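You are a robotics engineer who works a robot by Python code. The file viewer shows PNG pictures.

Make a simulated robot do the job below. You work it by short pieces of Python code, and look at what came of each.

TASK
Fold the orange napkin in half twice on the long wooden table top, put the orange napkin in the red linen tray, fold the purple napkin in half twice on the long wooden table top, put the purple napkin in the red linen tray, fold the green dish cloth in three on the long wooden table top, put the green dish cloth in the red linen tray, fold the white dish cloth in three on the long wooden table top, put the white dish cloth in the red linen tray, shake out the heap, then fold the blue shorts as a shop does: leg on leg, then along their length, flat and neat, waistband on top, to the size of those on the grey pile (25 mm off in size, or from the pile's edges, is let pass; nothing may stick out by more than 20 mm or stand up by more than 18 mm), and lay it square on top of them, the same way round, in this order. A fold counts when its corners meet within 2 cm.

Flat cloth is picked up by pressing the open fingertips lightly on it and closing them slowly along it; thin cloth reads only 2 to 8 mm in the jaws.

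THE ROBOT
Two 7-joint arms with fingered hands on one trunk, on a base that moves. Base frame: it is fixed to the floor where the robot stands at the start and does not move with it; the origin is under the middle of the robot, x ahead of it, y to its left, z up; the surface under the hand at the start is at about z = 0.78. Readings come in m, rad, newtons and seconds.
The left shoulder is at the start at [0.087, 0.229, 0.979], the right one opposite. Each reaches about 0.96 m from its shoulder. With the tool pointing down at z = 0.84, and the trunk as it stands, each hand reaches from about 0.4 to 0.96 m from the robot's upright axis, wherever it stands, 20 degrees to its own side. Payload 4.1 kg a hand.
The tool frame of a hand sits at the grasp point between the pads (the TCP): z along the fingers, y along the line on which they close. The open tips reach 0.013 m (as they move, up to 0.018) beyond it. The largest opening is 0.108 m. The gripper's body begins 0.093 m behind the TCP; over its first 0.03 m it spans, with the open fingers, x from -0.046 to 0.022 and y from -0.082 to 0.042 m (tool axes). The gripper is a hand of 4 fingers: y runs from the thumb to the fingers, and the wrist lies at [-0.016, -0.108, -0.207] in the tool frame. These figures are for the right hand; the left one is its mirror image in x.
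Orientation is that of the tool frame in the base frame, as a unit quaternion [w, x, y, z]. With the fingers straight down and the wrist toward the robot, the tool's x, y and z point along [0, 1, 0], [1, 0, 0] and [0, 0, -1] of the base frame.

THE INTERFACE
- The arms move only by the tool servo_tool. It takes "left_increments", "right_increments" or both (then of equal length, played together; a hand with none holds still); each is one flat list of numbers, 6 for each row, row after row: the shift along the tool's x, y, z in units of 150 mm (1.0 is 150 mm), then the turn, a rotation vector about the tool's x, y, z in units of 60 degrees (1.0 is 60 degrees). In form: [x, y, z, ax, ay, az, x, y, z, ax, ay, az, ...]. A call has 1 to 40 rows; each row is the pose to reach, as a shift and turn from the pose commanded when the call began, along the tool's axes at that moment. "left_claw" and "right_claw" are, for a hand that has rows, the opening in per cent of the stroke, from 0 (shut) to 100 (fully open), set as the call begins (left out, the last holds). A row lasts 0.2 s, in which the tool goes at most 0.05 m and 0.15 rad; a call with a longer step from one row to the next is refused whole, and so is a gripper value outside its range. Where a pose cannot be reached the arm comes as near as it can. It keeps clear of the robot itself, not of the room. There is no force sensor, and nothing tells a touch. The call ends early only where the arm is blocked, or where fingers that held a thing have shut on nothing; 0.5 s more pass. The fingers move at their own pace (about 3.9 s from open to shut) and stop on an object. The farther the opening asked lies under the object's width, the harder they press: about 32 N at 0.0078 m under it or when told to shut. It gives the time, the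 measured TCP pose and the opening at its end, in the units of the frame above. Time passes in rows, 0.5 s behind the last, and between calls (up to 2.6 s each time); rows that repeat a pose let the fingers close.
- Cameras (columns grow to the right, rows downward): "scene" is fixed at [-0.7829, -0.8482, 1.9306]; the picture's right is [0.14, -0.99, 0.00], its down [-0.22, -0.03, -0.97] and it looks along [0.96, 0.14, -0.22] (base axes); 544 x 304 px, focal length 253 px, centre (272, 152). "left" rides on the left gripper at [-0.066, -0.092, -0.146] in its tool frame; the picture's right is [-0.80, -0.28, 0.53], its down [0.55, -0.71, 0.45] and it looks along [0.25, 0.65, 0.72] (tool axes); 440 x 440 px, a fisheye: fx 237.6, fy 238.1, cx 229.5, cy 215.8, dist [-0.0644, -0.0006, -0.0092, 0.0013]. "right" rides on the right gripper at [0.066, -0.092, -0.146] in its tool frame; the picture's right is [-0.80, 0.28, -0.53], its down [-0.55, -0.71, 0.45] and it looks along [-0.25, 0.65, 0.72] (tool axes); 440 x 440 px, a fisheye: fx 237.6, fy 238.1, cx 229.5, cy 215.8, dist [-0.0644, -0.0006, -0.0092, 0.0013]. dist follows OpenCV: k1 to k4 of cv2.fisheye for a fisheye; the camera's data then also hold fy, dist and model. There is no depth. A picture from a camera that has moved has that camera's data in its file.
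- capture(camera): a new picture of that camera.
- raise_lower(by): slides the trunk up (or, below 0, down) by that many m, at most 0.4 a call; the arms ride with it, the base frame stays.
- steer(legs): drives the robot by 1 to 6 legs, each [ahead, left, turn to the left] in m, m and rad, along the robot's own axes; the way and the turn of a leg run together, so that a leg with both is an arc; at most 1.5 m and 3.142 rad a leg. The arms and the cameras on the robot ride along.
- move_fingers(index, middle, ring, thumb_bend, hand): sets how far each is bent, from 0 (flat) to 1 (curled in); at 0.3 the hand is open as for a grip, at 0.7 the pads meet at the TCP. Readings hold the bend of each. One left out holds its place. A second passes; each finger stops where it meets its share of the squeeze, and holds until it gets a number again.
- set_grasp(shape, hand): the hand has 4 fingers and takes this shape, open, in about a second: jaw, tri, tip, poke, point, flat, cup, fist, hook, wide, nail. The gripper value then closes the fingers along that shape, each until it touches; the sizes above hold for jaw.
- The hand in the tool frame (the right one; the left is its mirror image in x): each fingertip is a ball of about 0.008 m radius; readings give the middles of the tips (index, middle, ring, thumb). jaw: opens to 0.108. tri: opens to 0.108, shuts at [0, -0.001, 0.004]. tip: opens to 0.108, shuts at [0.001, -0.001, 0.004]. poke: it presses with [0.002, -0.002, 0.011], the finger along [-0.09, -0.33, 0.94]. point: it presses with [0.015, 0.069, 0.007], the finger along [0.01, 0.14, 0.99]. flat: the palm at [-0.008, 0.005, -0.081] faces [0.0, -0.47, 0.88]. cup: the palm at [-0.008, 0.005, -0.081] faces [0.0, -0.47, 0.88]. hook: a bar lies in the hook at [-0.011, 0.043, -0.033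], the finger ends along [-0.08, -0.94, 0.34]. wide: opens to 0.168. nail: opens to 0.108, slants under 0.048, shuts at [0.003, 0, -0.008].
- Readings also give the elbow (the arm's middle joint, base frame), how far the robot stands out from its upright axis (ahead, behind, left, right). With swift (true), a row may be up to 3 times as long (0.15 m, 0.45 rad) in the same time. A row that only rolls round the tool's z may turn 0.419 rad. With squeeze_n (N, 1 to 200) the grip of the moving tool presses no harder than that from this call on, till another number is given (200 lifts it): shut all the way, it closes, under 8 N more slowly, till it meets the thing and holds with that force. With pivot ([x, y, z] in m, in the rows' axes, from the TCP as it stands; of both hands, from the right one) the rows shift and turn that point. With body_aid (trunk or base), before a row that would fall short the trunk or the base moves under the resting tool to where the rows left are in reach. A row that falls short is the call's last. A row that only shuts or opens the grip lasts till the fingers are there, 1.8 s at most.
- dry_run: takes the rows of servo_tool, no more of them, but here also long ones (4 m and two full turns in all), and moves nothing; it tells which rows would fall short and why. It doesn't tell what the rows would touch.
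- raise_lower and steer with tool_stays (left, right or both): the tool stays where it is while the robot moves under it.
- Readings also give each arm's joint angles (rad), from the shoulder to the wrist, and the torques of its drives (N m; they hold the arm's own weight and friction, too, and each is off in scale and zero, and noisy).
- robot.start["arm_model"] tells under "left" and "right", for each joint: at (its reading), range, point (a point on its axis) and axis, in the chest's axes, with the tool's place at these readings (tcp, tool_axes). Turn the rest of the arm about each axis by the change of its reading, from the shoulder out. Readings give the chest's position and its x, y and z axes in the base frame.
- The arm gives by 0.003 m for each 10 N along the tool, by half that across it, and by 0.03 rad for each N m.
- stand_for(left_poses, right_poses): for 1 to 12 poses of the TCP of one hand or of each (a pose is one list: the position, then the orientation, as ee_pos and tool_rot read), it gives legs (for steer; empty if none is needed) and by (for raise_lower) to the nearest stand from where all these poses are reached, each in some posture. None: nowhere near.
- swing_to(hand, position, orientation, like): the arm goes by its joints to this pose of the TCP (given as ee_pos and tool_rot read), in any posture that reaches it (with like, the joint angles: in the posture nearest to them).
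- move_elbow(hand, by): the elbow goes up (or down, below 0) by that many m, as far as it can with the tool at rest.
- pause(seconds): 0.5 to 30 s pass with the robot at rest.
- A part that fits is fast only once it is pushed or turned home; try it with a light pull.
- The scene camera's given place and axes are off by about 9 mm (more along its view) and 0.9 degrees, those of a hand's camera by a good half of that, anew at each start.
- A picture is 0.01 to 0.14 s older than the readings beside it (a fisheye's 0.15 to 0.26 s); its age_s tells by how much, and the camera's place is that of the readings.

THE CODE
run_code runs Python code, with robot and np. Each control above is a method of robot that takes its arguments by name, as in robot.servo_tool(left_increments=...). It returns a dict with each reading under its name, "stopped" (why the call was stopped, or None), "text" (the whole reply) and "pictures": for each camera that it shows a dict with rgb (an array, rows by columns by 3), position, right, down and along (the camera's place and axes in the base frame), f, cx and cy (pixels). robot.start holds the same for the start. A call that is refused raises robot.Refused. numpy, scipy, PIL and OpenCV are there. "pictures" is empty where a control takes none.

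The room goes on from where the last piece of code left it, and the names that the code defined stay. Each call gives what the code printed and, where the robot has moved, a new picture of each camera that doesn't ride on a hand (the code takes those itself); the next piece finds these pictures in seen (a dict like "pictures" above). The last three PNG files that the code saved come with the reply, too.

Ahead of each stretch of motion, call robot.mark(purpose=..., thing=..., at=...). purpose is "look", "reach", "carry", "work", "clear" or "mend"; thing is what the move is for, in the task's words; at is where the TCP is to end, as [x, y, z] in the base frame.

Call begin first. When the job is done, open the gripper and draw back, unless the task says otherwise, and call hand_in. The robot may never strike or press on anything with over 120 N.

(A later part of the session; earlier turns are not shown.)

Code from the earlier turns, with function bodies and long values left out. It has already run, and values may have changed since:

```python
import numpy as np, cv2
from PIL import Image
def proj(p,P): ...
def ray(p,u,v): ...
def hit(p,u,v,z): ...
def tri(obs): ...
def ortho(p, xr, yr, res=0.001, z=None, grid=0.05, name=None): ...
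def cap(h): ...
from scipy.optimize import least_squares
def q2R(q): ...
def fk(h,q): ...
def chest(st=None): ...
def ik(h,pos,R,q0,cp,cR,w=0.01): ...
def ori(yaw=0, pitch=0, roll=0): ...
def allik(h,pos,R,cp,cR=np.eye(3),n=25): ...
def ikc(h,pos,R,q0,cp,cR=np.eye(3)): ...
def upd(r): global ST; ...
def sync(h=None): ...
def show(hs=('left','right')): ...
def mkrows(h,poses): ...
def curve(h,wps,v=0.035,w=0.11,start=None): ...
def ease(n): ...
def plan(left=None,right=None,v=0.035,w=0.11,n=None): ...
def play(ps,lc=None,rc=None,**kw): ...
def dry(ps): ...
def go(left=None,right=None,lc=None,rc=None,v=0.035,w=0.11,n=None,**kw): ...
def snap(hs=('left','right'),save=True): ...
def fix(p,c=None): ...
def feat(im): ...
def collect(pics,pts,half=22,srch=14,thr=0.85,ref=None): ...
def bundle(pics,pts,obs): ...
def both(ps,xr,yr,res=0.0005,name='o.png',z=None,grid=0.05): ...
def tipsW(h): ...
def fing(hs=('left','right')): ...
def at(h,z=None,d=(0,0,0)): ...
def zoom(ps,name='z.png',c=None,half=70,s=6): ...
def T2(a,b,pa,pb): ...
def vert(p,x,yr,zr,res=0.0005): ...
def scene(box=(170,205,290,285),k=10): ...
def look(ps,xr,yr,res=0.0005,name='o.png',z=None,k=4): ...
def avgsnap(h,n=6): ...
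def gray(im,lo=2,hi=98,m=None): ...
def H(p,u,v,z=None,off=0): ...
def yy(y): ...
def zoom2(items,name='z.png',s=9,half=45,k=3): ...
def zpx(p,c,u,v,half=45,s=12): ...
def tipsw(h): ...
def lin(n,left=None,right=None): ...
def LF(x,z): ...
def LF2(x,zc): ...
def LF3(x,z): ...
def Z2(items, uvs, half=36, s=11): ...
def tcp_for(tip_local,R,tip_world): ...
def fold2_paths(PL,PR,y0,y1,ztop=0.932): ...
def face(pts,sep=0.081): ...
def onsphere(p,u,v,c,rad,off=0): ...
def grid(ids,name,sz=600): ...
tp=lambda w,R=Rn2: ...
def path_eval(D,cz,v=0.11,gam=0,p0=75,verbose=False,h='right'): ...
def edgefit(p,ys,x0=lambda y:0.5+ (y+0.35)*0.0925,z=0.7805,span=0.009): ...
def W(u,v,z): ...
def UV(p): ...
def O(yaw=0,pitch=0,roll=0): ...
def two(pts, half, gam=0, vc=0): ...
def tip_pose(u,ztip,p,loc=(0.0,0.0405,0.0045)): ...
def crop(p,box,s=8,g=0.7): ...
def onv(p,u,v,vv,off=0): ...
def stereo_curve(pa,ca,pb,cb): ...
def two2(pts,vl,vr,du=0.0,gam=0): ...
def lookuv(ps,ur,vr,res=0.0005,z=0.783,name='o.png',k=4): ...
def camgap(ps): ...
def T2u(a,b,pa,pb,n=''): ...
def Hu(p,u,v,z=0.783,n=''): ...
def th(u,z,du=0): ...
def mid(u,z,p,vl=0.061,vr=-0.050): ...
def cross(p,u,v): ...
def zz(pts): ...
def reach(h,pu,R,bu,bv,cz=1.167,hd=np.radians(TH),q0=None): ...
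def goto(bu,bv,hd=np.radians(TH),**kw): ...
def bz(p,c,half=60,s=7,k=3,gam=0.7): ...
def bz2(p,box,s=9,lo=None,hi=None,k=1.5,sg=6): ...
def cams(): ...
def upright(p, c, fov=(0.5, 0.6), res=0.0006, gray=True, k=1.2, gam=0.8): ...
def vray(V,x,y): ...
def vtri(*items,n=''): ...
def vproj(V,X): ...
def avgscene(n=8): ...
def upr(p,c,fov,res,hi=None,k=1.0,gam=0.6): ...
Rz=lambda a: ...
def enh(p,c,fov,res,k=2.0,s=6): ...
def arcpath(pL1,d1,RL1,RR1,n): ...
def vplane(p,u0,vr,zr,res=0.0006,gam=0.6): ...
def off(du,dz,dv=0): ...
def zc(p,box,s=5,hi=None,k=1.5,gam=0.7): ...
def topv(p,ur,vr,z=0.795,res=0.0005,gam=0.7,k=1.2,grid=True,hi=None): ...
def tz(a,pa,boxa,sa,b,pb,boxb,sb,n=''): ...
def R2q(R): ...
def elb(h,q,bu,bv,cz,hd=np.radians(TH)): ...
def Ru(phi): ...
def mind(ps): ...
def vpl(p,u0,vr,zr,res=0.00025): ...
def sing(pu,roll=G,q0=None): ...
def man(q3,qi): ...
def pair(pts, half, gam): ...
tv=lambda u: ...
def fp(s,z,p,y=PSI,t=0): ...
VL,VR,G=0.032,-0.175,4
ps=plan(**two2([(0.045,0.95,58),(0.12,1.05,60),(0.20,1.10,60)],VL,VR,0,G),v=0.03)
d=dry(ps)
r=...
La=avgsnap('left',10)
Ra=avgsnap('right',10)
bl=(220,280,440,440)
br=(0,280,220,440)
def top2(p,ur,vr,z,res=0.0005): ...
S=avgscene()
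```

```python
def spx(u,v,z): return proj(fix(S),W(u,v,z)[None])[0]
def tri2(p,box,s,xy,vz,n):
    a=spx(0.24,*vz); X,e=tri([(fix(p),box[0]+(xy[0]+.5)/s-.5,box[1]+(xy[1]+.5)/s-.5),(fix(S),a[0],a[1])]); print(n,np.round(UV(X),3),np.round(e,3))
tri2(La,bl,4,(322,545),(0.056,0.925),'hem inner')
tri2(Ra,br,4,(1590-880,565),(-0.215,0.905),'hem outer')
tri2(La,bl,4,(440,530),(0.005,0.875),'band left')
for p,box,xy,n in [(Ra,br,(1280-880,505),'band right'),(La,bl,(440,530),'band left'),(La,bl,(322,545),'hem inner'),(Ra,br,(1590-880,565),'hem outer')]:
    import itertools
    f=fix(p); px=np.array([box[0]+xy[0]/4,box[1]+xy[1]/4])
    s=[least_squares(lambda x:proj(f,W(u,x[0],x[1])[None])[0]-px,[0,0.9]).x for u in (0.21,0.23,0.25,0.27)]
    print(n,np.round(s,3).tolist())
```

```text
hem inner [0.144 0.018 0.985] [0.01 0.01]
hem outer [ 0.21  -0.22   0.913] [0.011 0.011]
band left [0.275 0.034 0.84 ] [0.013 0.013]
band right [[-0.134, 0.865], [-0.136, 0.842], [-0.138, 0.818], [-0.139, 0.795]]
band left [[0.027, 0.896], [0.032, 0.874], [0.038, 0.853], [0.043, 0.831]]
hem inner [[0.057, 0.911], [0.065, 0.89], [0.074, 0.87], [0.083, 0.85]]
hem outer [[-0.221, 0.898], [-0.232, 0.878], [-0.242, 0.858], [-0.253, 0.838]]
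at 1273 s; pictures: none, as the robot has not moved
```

```python
Image.fromarray(np.hstack([top2(La,(0.45,0.72),(0.10,0.40),0.7815),top2(Ra,(0.45,0.72),(-0.70,-0.35),0.7805)])).save('t.png')
gp=VL-VR
print('left edge to left TCP',0.058-VL,'gap',gp)
for D in (0.36,0.33,0.31):
    out=[]
    for (u,z,p) in [(0.605,1.09,60),(0.54,0.98,55),(0.365,0.848,35),(0.33,0.87,20)]:
        for h,v,g in (('left',0.468,-G),('right',0.468-gp,G)):
            q,e,m=reach(h,(u,v,z),O(0,p,g),-D,0.365,1.244); out.append((h[0],round(float(e),3),round(float(m),2),round(float(q[3]),2)))
    print(D,out)
```

```text
left edge to left TCP 0.026000000000000002 gap 0.207
0.36 [('l', 0.0, 0.69, 0.72), ('r', 0.0, 0.69, 0.72), ('l', 0.0, 0.71, 0.94), ('r', 0.0, 0.71, 0.94), ('l', 0.0, 0.81, 1.53), ('r', 0.0, 0.8, 1.53), ('l', 0.0, 0.74, 1.77), ('r', 0.0, 0.74, 1.77)]
0.33 [('l', 0.0, 0.72, 0.93), ('r', 0.0, 0.71, 0.93), ('l', 0.0, 0.76, 1.1), ('r', 0.0, 0.72, 1.1), ('l', 0.0, 0.82, 1.62), ('r', 0.0, 0.81, 1.62), ('l', 0.0, 0.66, 1.86), ('r', 0.0, 0.66, 1.86)]
0.31 [('l', 0.0, 0.74, 1.05), ('r', 0.0, 0.73, 1.06), ('l', 0.0, 0.75, 1.2), ('r', 0.0, 0.74, 1.2), ('l', 0.0, 0.82, 1.68), ('r', 0.0, 0.82, 1.68), ('l', 0.0, 0.6, 1.91), ('r', 0.0, 0.6, 1.91)]
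at 1273 s; pictures: t.png
```

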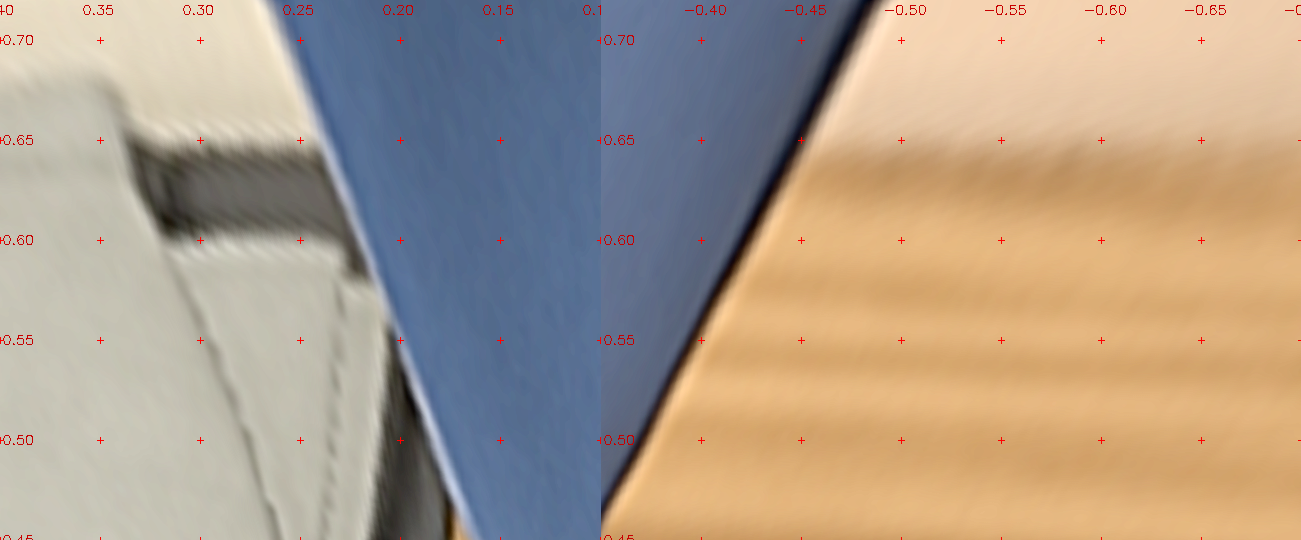

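```python
r=goto(-0.342,0.375); show()
La=avgsnap('left',8); Ra=avgsnap('right',8); cams(); scene((150,180,270,280),9)
```

```text
None [-0.337  0.376  0.   ] -0.096 [array([0.395, 0.459, 1.1  ]), array([0.395, 0.253, 1.101])]
left pos [0.9412, 0.1405, 1.1004] err [0. 0. 0.] [0. 0. 0.] w 0.0 q [ 0.66  0.52 -0.83  1.83 -0.72 -1.    1.41] el [0.566, 0.471, 0.991]
right pos [0.9211, -0.0652, 1.1006] err [0. 0. 0.] [0. 0. 0.] w 0.0 q [ 0.58  0.54 -0.73  1.86 -0.7  -0.93  1.36] el [0.473, -0.297, 0.98]
at 1278 s; pictures: scene, cams.png, s.png
```

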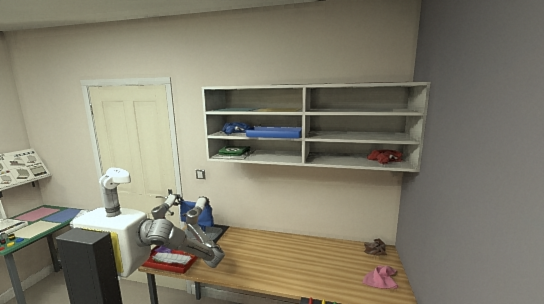

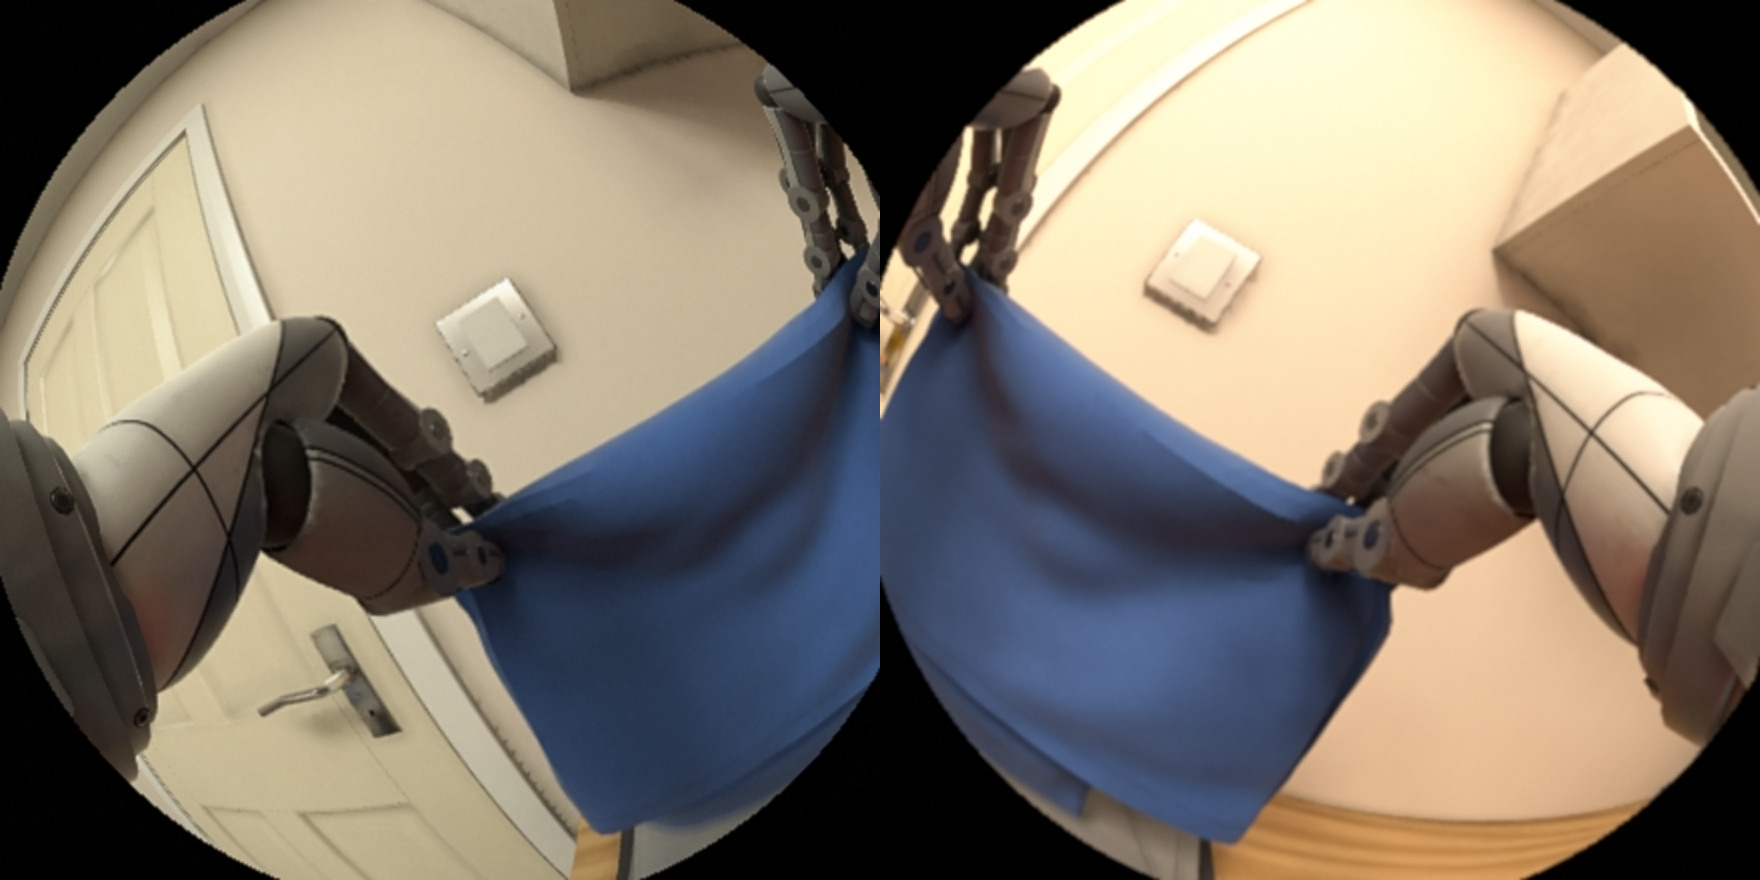

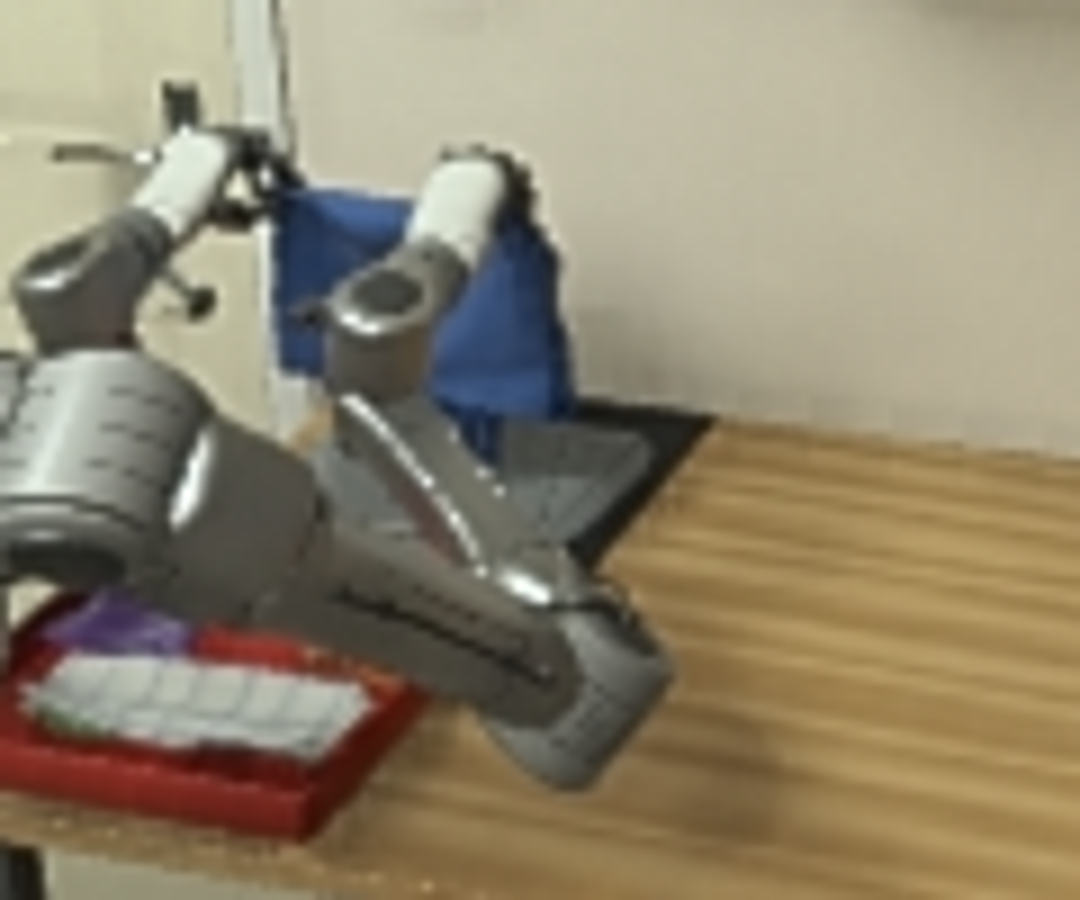

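```python
VL,VR=0.472,0.261
ps=plan(**two2([(0.52,1.10,60),(0.592,1.085,60)],VL,VR,0,G),v=0.025)
d=dry(ps)
if 'every row is in reach' in d['text']:
    r=play(ps); print(r['stopped']); show()
La=avgsnap('left',8); Ra=avgsnap('right',8); cams(); scene((170,180,250,260),13)
```

```text
every row is in reach
left fingertips at the last pose, as now bent (base frame): [[1.143, 0.123, 1.087], [1.148, 0.144, 1.089], [1.142, 0.162, 1.085], [1.135, 0.135, 1.072]]
right fingertips at the last pose, as now bent (base frame): [[1.125, -0.066, 1.086], [1.126, -0.085, 1.087], [1.118, -0.102, 1.084], [1.115, -0.075, 1.07]]
None
left pos [1.1383, 0.1351, 1.085] err [ 0.0002  0.0002 -0.    ] [-0.002  0.004  0.003] w 0.0 q [ 0.95  0.37 -0.74  0.98 -0.95 -0.54  1.83] el [0.64, 0.386, 1.058]
right pos [1.1186, -0.0753, 1.0847] err [ 0.0002 -0.0001 -0.0003] [-0.002 -0.001 -0.002] w 0.0 q [ 0.91  0.35 -0.64  0.99 -1.   -0.48  1.78] el [0.577, -0.213, 1.046]
at 1283 s; pictures: scene, cams.png, s.png
```

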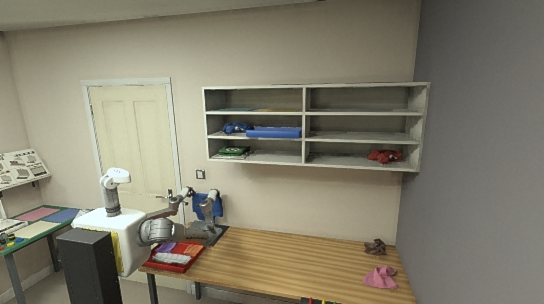

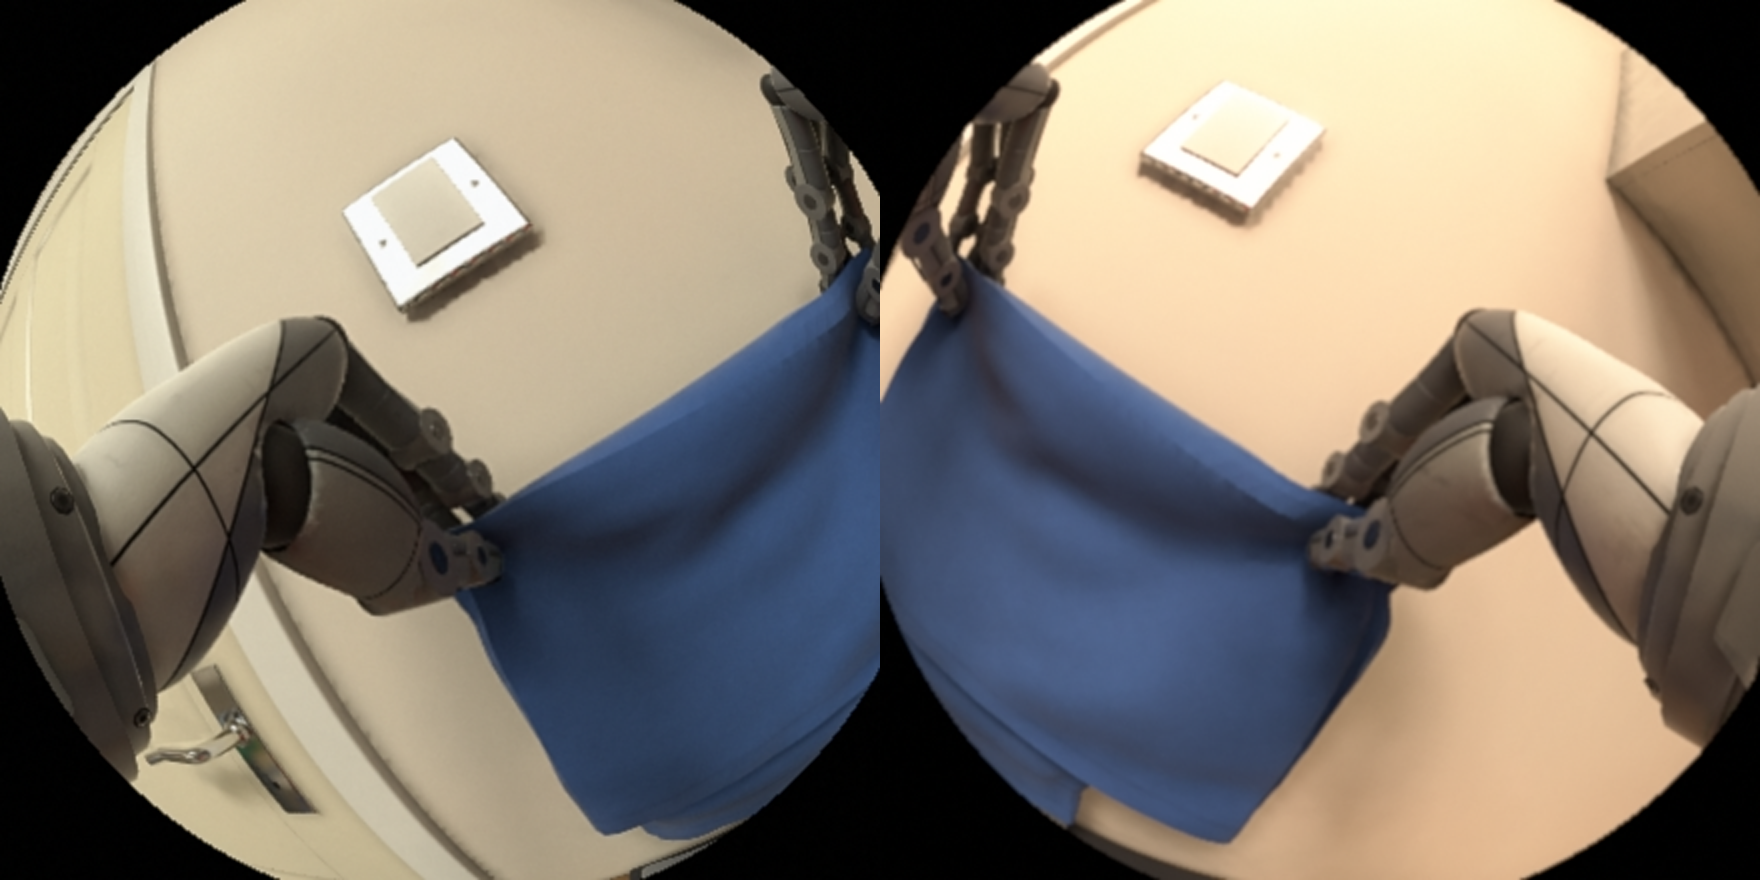

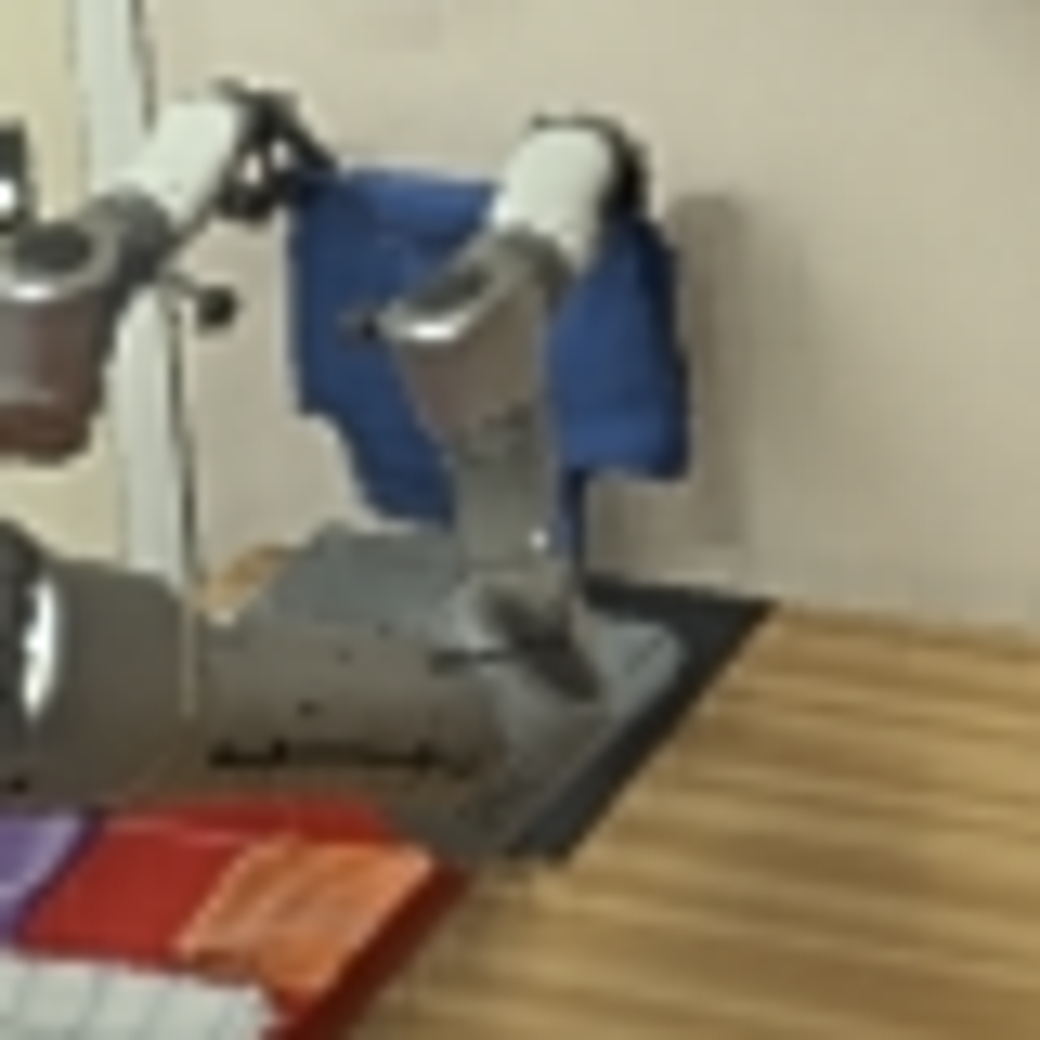

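```python
ps=plan(**two2([(0.586,1.06,59),(0.562,1.03,56),(0.546,1.0,52),(0.535,0.98,49),(0.50,0.962,46)],VL,VR,0,G),v=0.018)
d=dry(ps)
if 'every row is in reach' in d['text']:
    r=play(ps); print(r['stopped']); show()
La=avgsnap('left',8); Ra=avgsnap('right',8); cams(); scene((170,190,250,260),13)
Image.fromarray(np.hstack([top2(La,(0.36,0.70),(0.12,0.58),0.815),top2(Ra,(0.36,0.70),(0.12,0.58),0.81)])).save('t.png')
```

```text
every row is in reach
left fingertips at the last pose, as now bent (base frame): [[1.051, 0.132, 0.963], [1.057, 0.152, 0.963], [1.051, 0.17, 0.962], [1.04, 0.144, 0.95]]
right fingertips at the last pose, as now bent (base frame): [[1.034, -0.058, 0.962], [1.034, -0.076, 0.962], [1.026, -0.094, 0.961], [1.02, -0.066, 0.948]]
None
left pos [1.0459, 0.1433, 0.9623] err [-0.0006 -0.0001  0.0003] [0.002 0.004 0.004] w 0.0 q [ 0.73  0.42 -0.84  1.32 -0.6  -0.74  1.52] el [0.587, 0.43, 0.997]
right pos [1.0269, -0.0673, 0.9619] err [ 0.0001 -0.0006 -0.0001] [ 0.001 -0.001 -0.001] w 0.0 q [ 0.69  0.41 -0.76  1.33 -0.61 -0.69  1.46] el [0.513, -0.2471, 0.986]
at 1286 s; pictures: scene, cams.png, s.png, t.png
```

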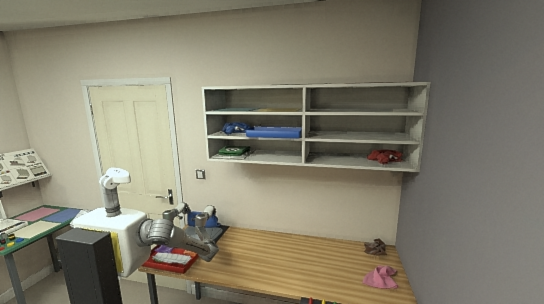

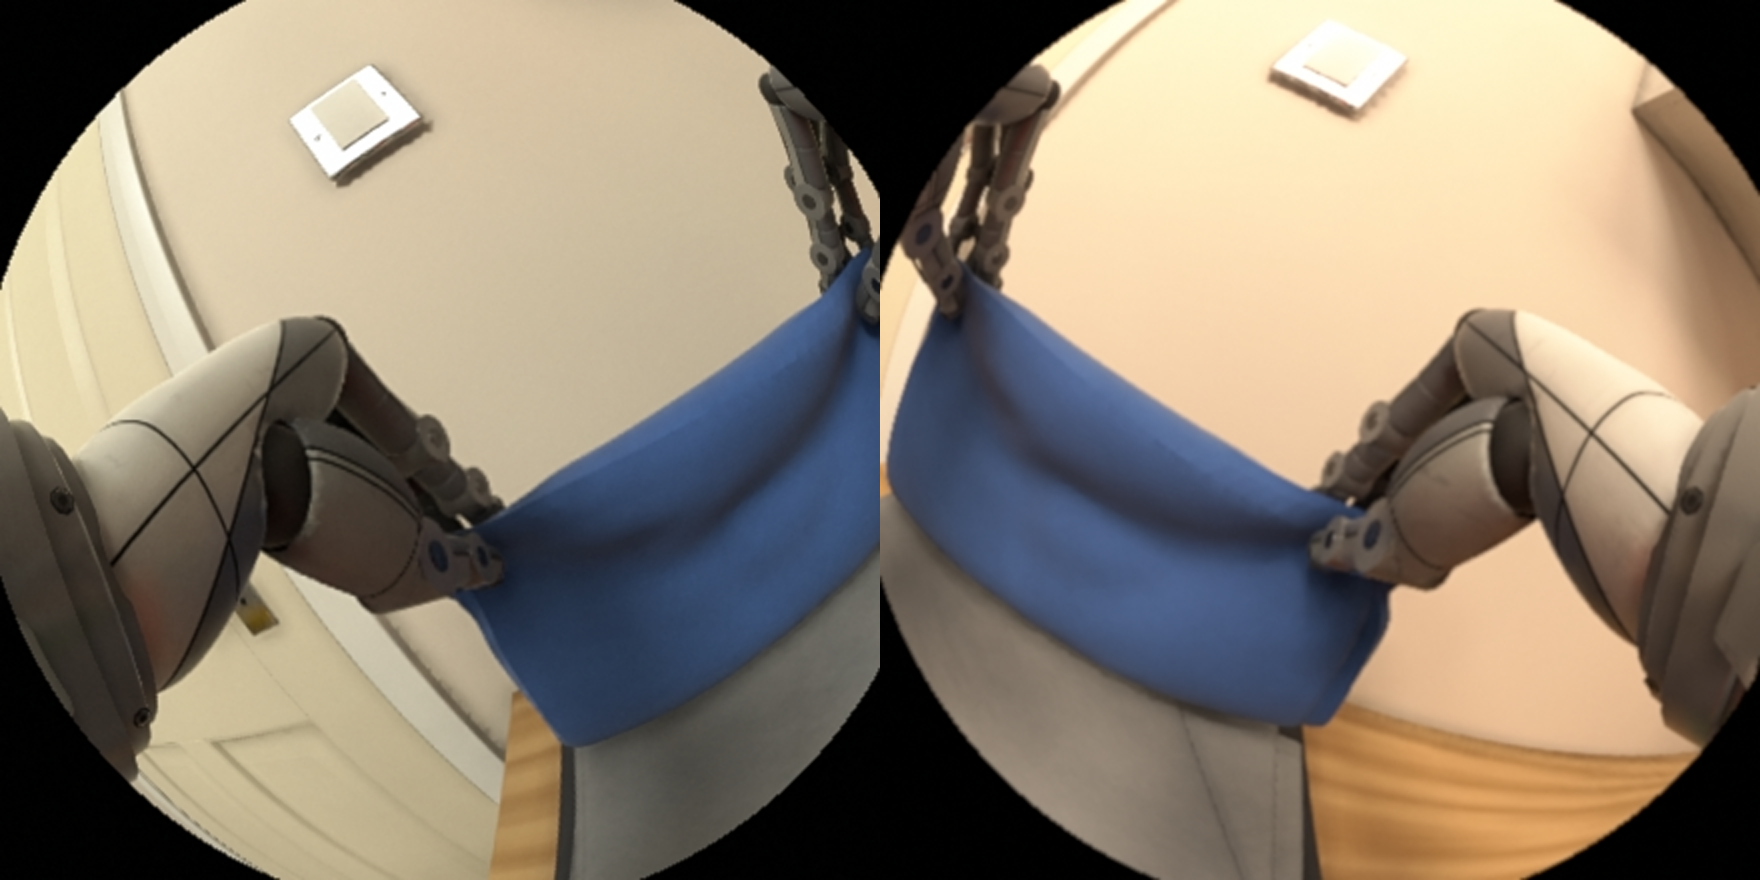

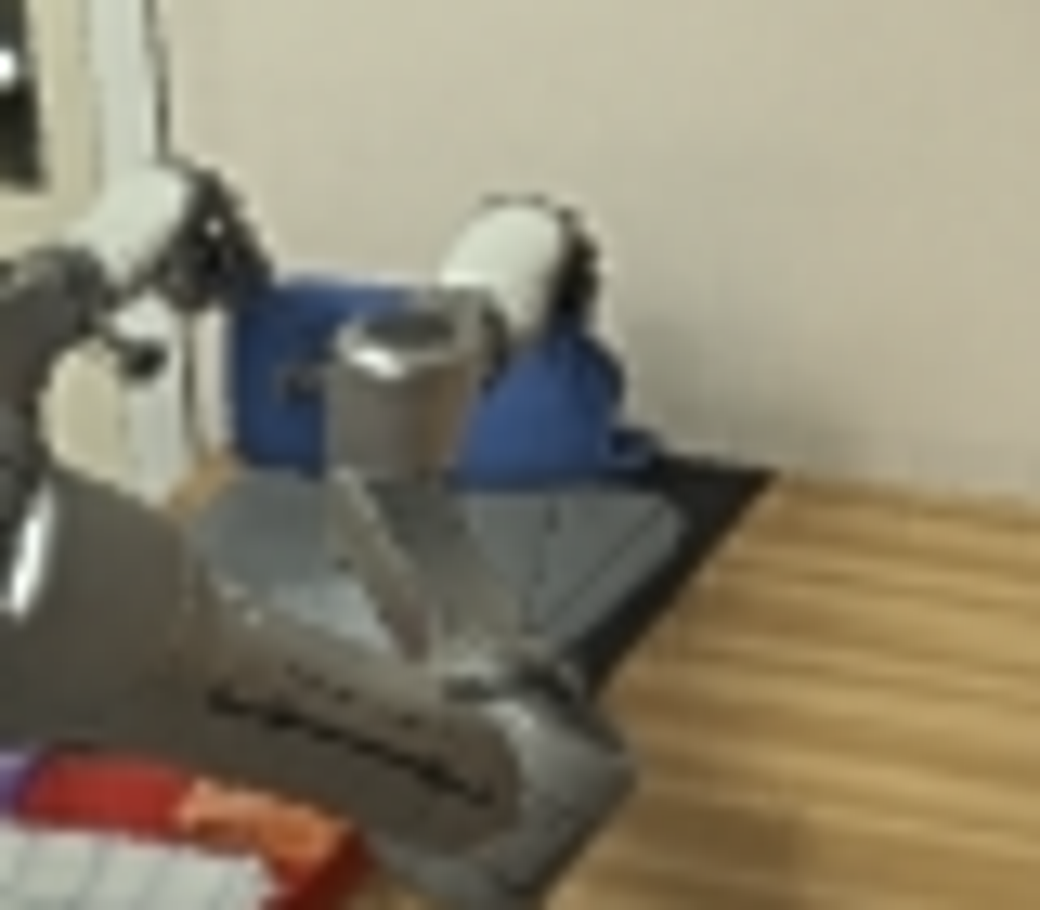

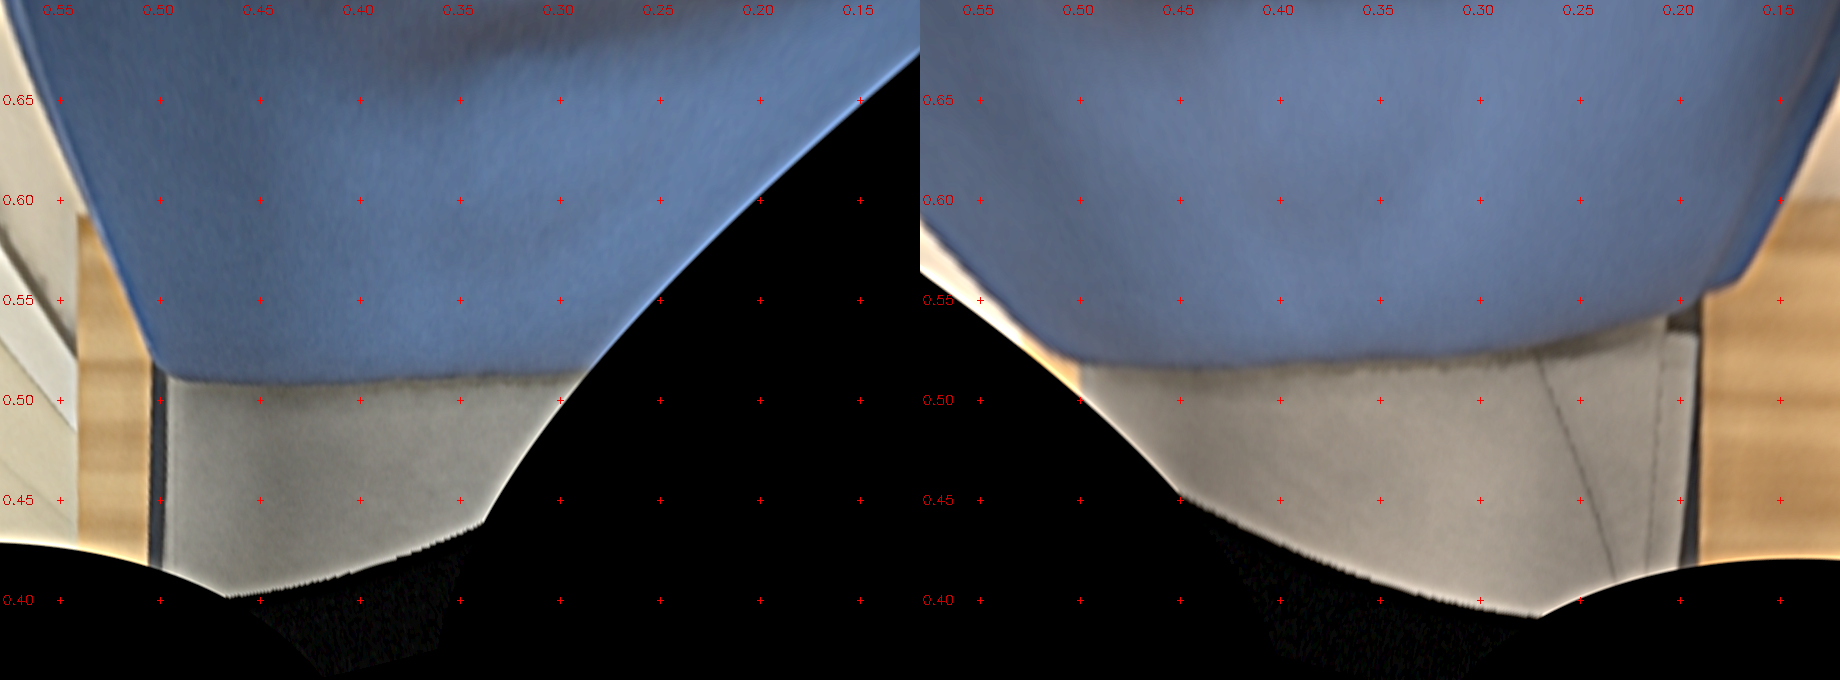

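```python
VL,VR=0.470,0.261
ps=plan(**two2([(0.468,0.944,44),(0.442,0.925,42),(0.41,0.894,39),(0.387,0.868,36),(0.372,0.85,33)],VL,VR,0,G),v=0.018)
d=dry(ps)
if 'every row is in reach' in d['text']:
    r=play(ps); print(r['stopped']); show()
La=avgsnap('left',8); Ra=avgsnap('right',8); cams(); scene((170,200,250,260),13)
Image.fromarray(np.hstack([top2(La,(0.30,0.70),(0.12,0.58),0.825),top2(Ra,(0.30,0.70),(0.12,0.58),0.82)])).save('t.png')
```

```text
every row is in reach
left fingertips at the last pose, as now bent (base frame): [[0.923, 0.143, 0.849], [0.929, 0.162, 0.848], [0.921, 0.18, 0.849], [0.909, 0.154, 0.838]]
right fingertips at the last pose, as now bent (base frame): [[0.906, -0.046, 0.848], [0.907, -0.064, 0.848], [0.898, -0.082, 0.849], [0.89, -0.053, 0.837]]
None
left pos [0.9186, 0.1533, 0.8502] err [-0.0002 -0.      0.0002] [-0.004 -0.001  0.002] w 0.0 q [ 0.49  0.46 -0.92  1.6  -0.51 -0.93  1.42] el [0.512, 0.468, 0.944]
right pos [0.8996, -0.0548, 0.8506] err [ 0.0002 -0.      0.0006] [-0.001  0.005  0.001] w 0.0 q [ 0.45  0.46 -0.86  1.62 -0.49 -0.89  1.35] el [0.43, -0.273, 0.938]
at 1289 s; pictures: scene, cams.png, s.png, t.png
```

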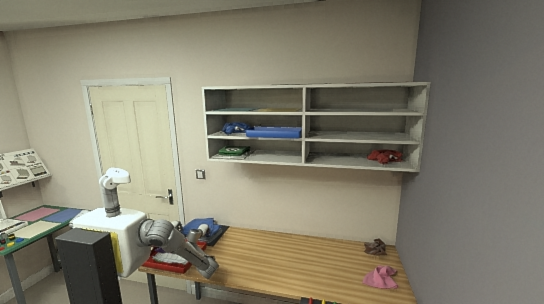

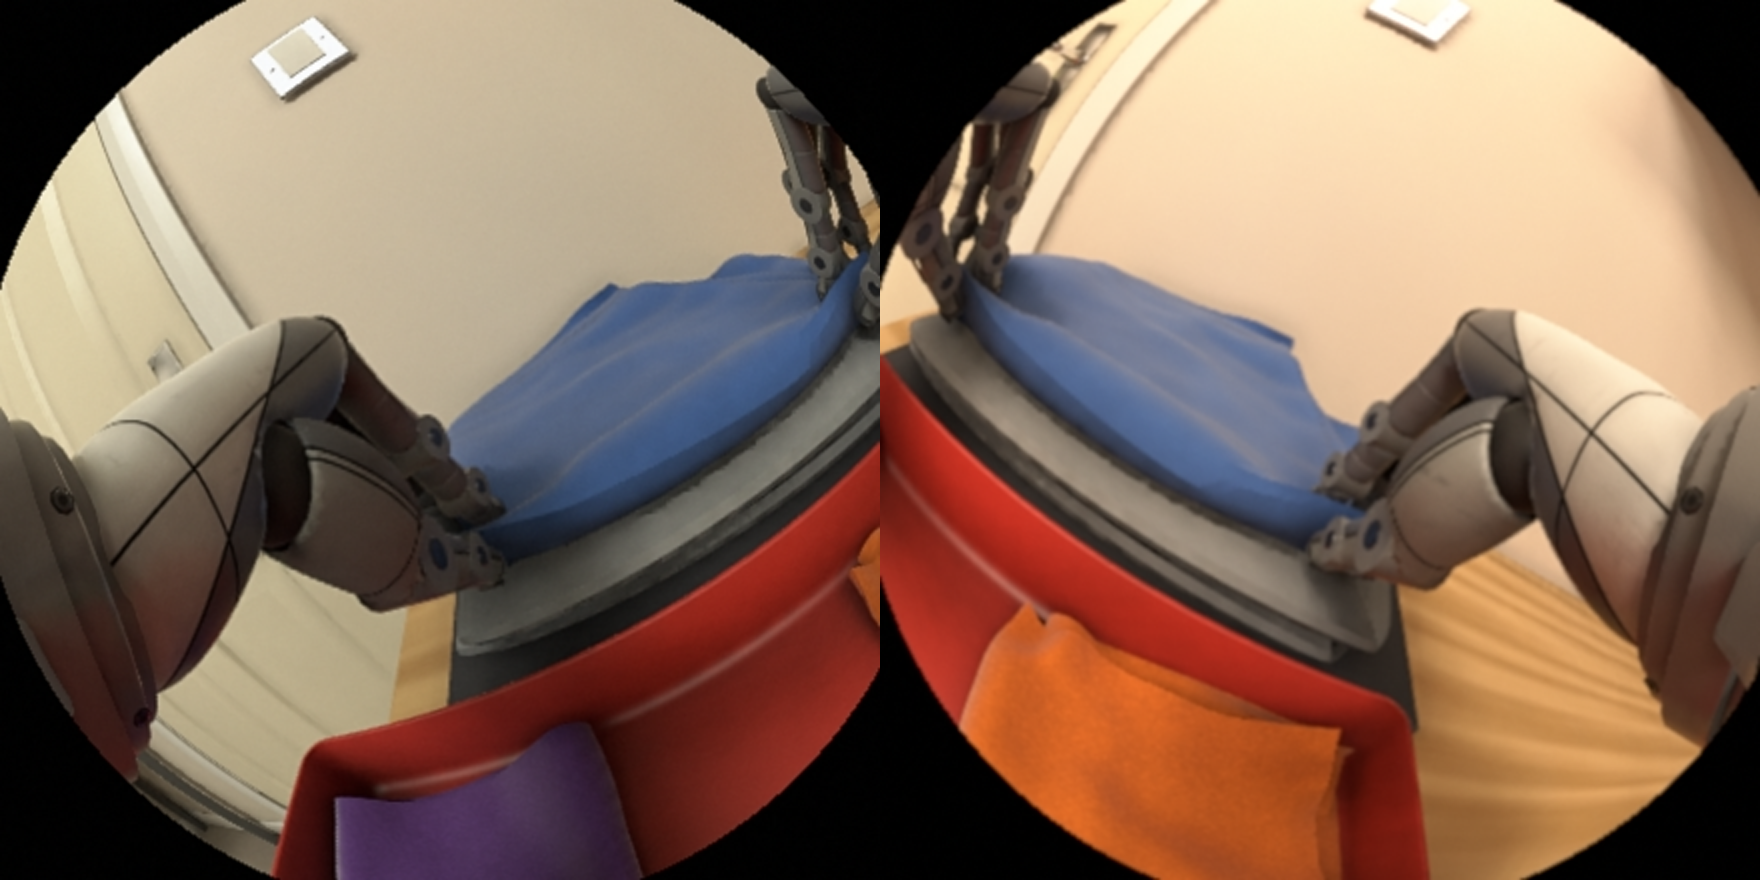

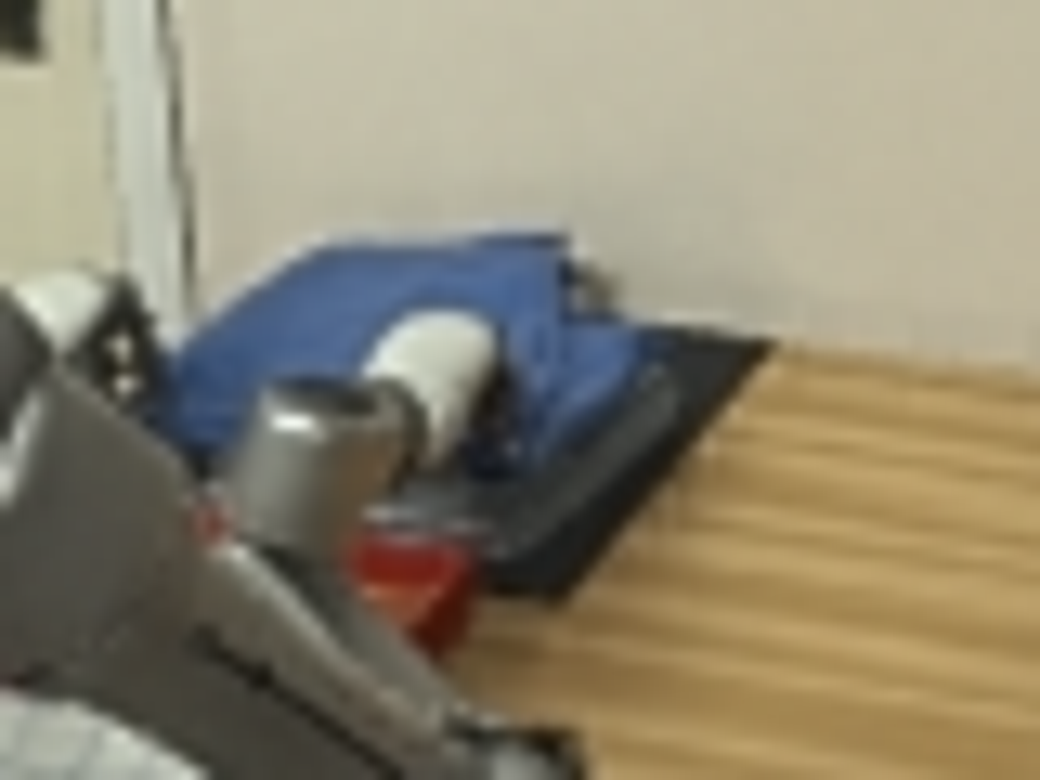

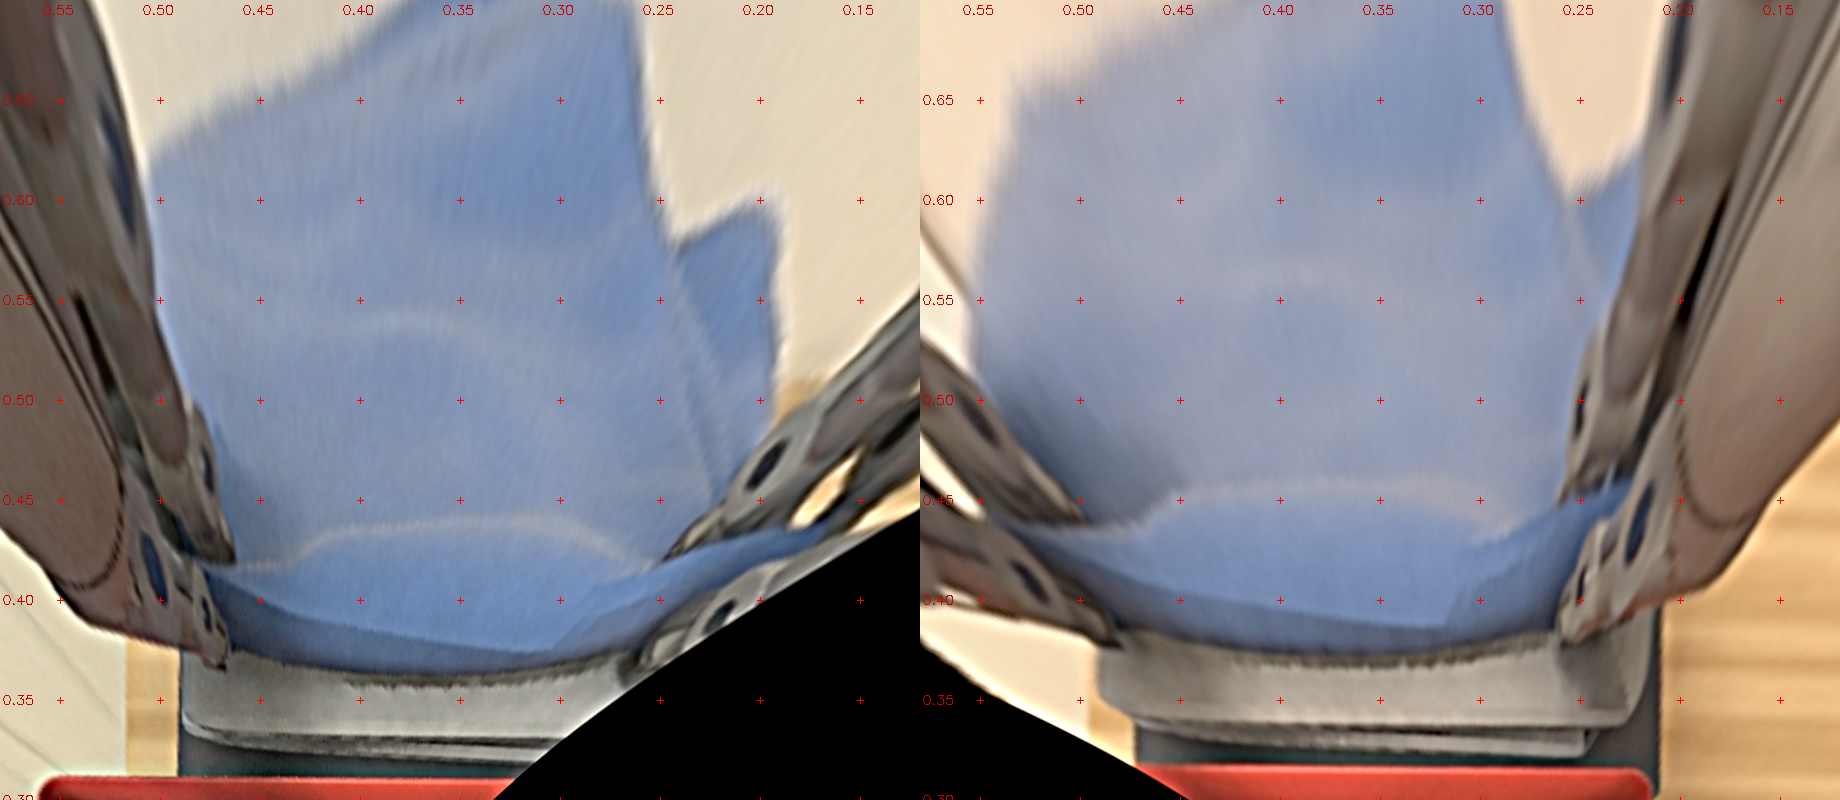

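```python
La=avgsnap('left',12); Ra=avgsnap('right',12)
bl=(200,100,440,310); br=(20,100,260,310)
Image.fromarray(np.hstack([zc(La,bl,4),zc(Ra,br,4)])).save('z.png')
S=avgscene(12); S['hand']='scene'
Image.fromarray(top2(S,(0.30,0.72),(0.10,0.60),0.825)).save('t.png')
```

```text
at 1289 s; pictures: z.png, t.png
```

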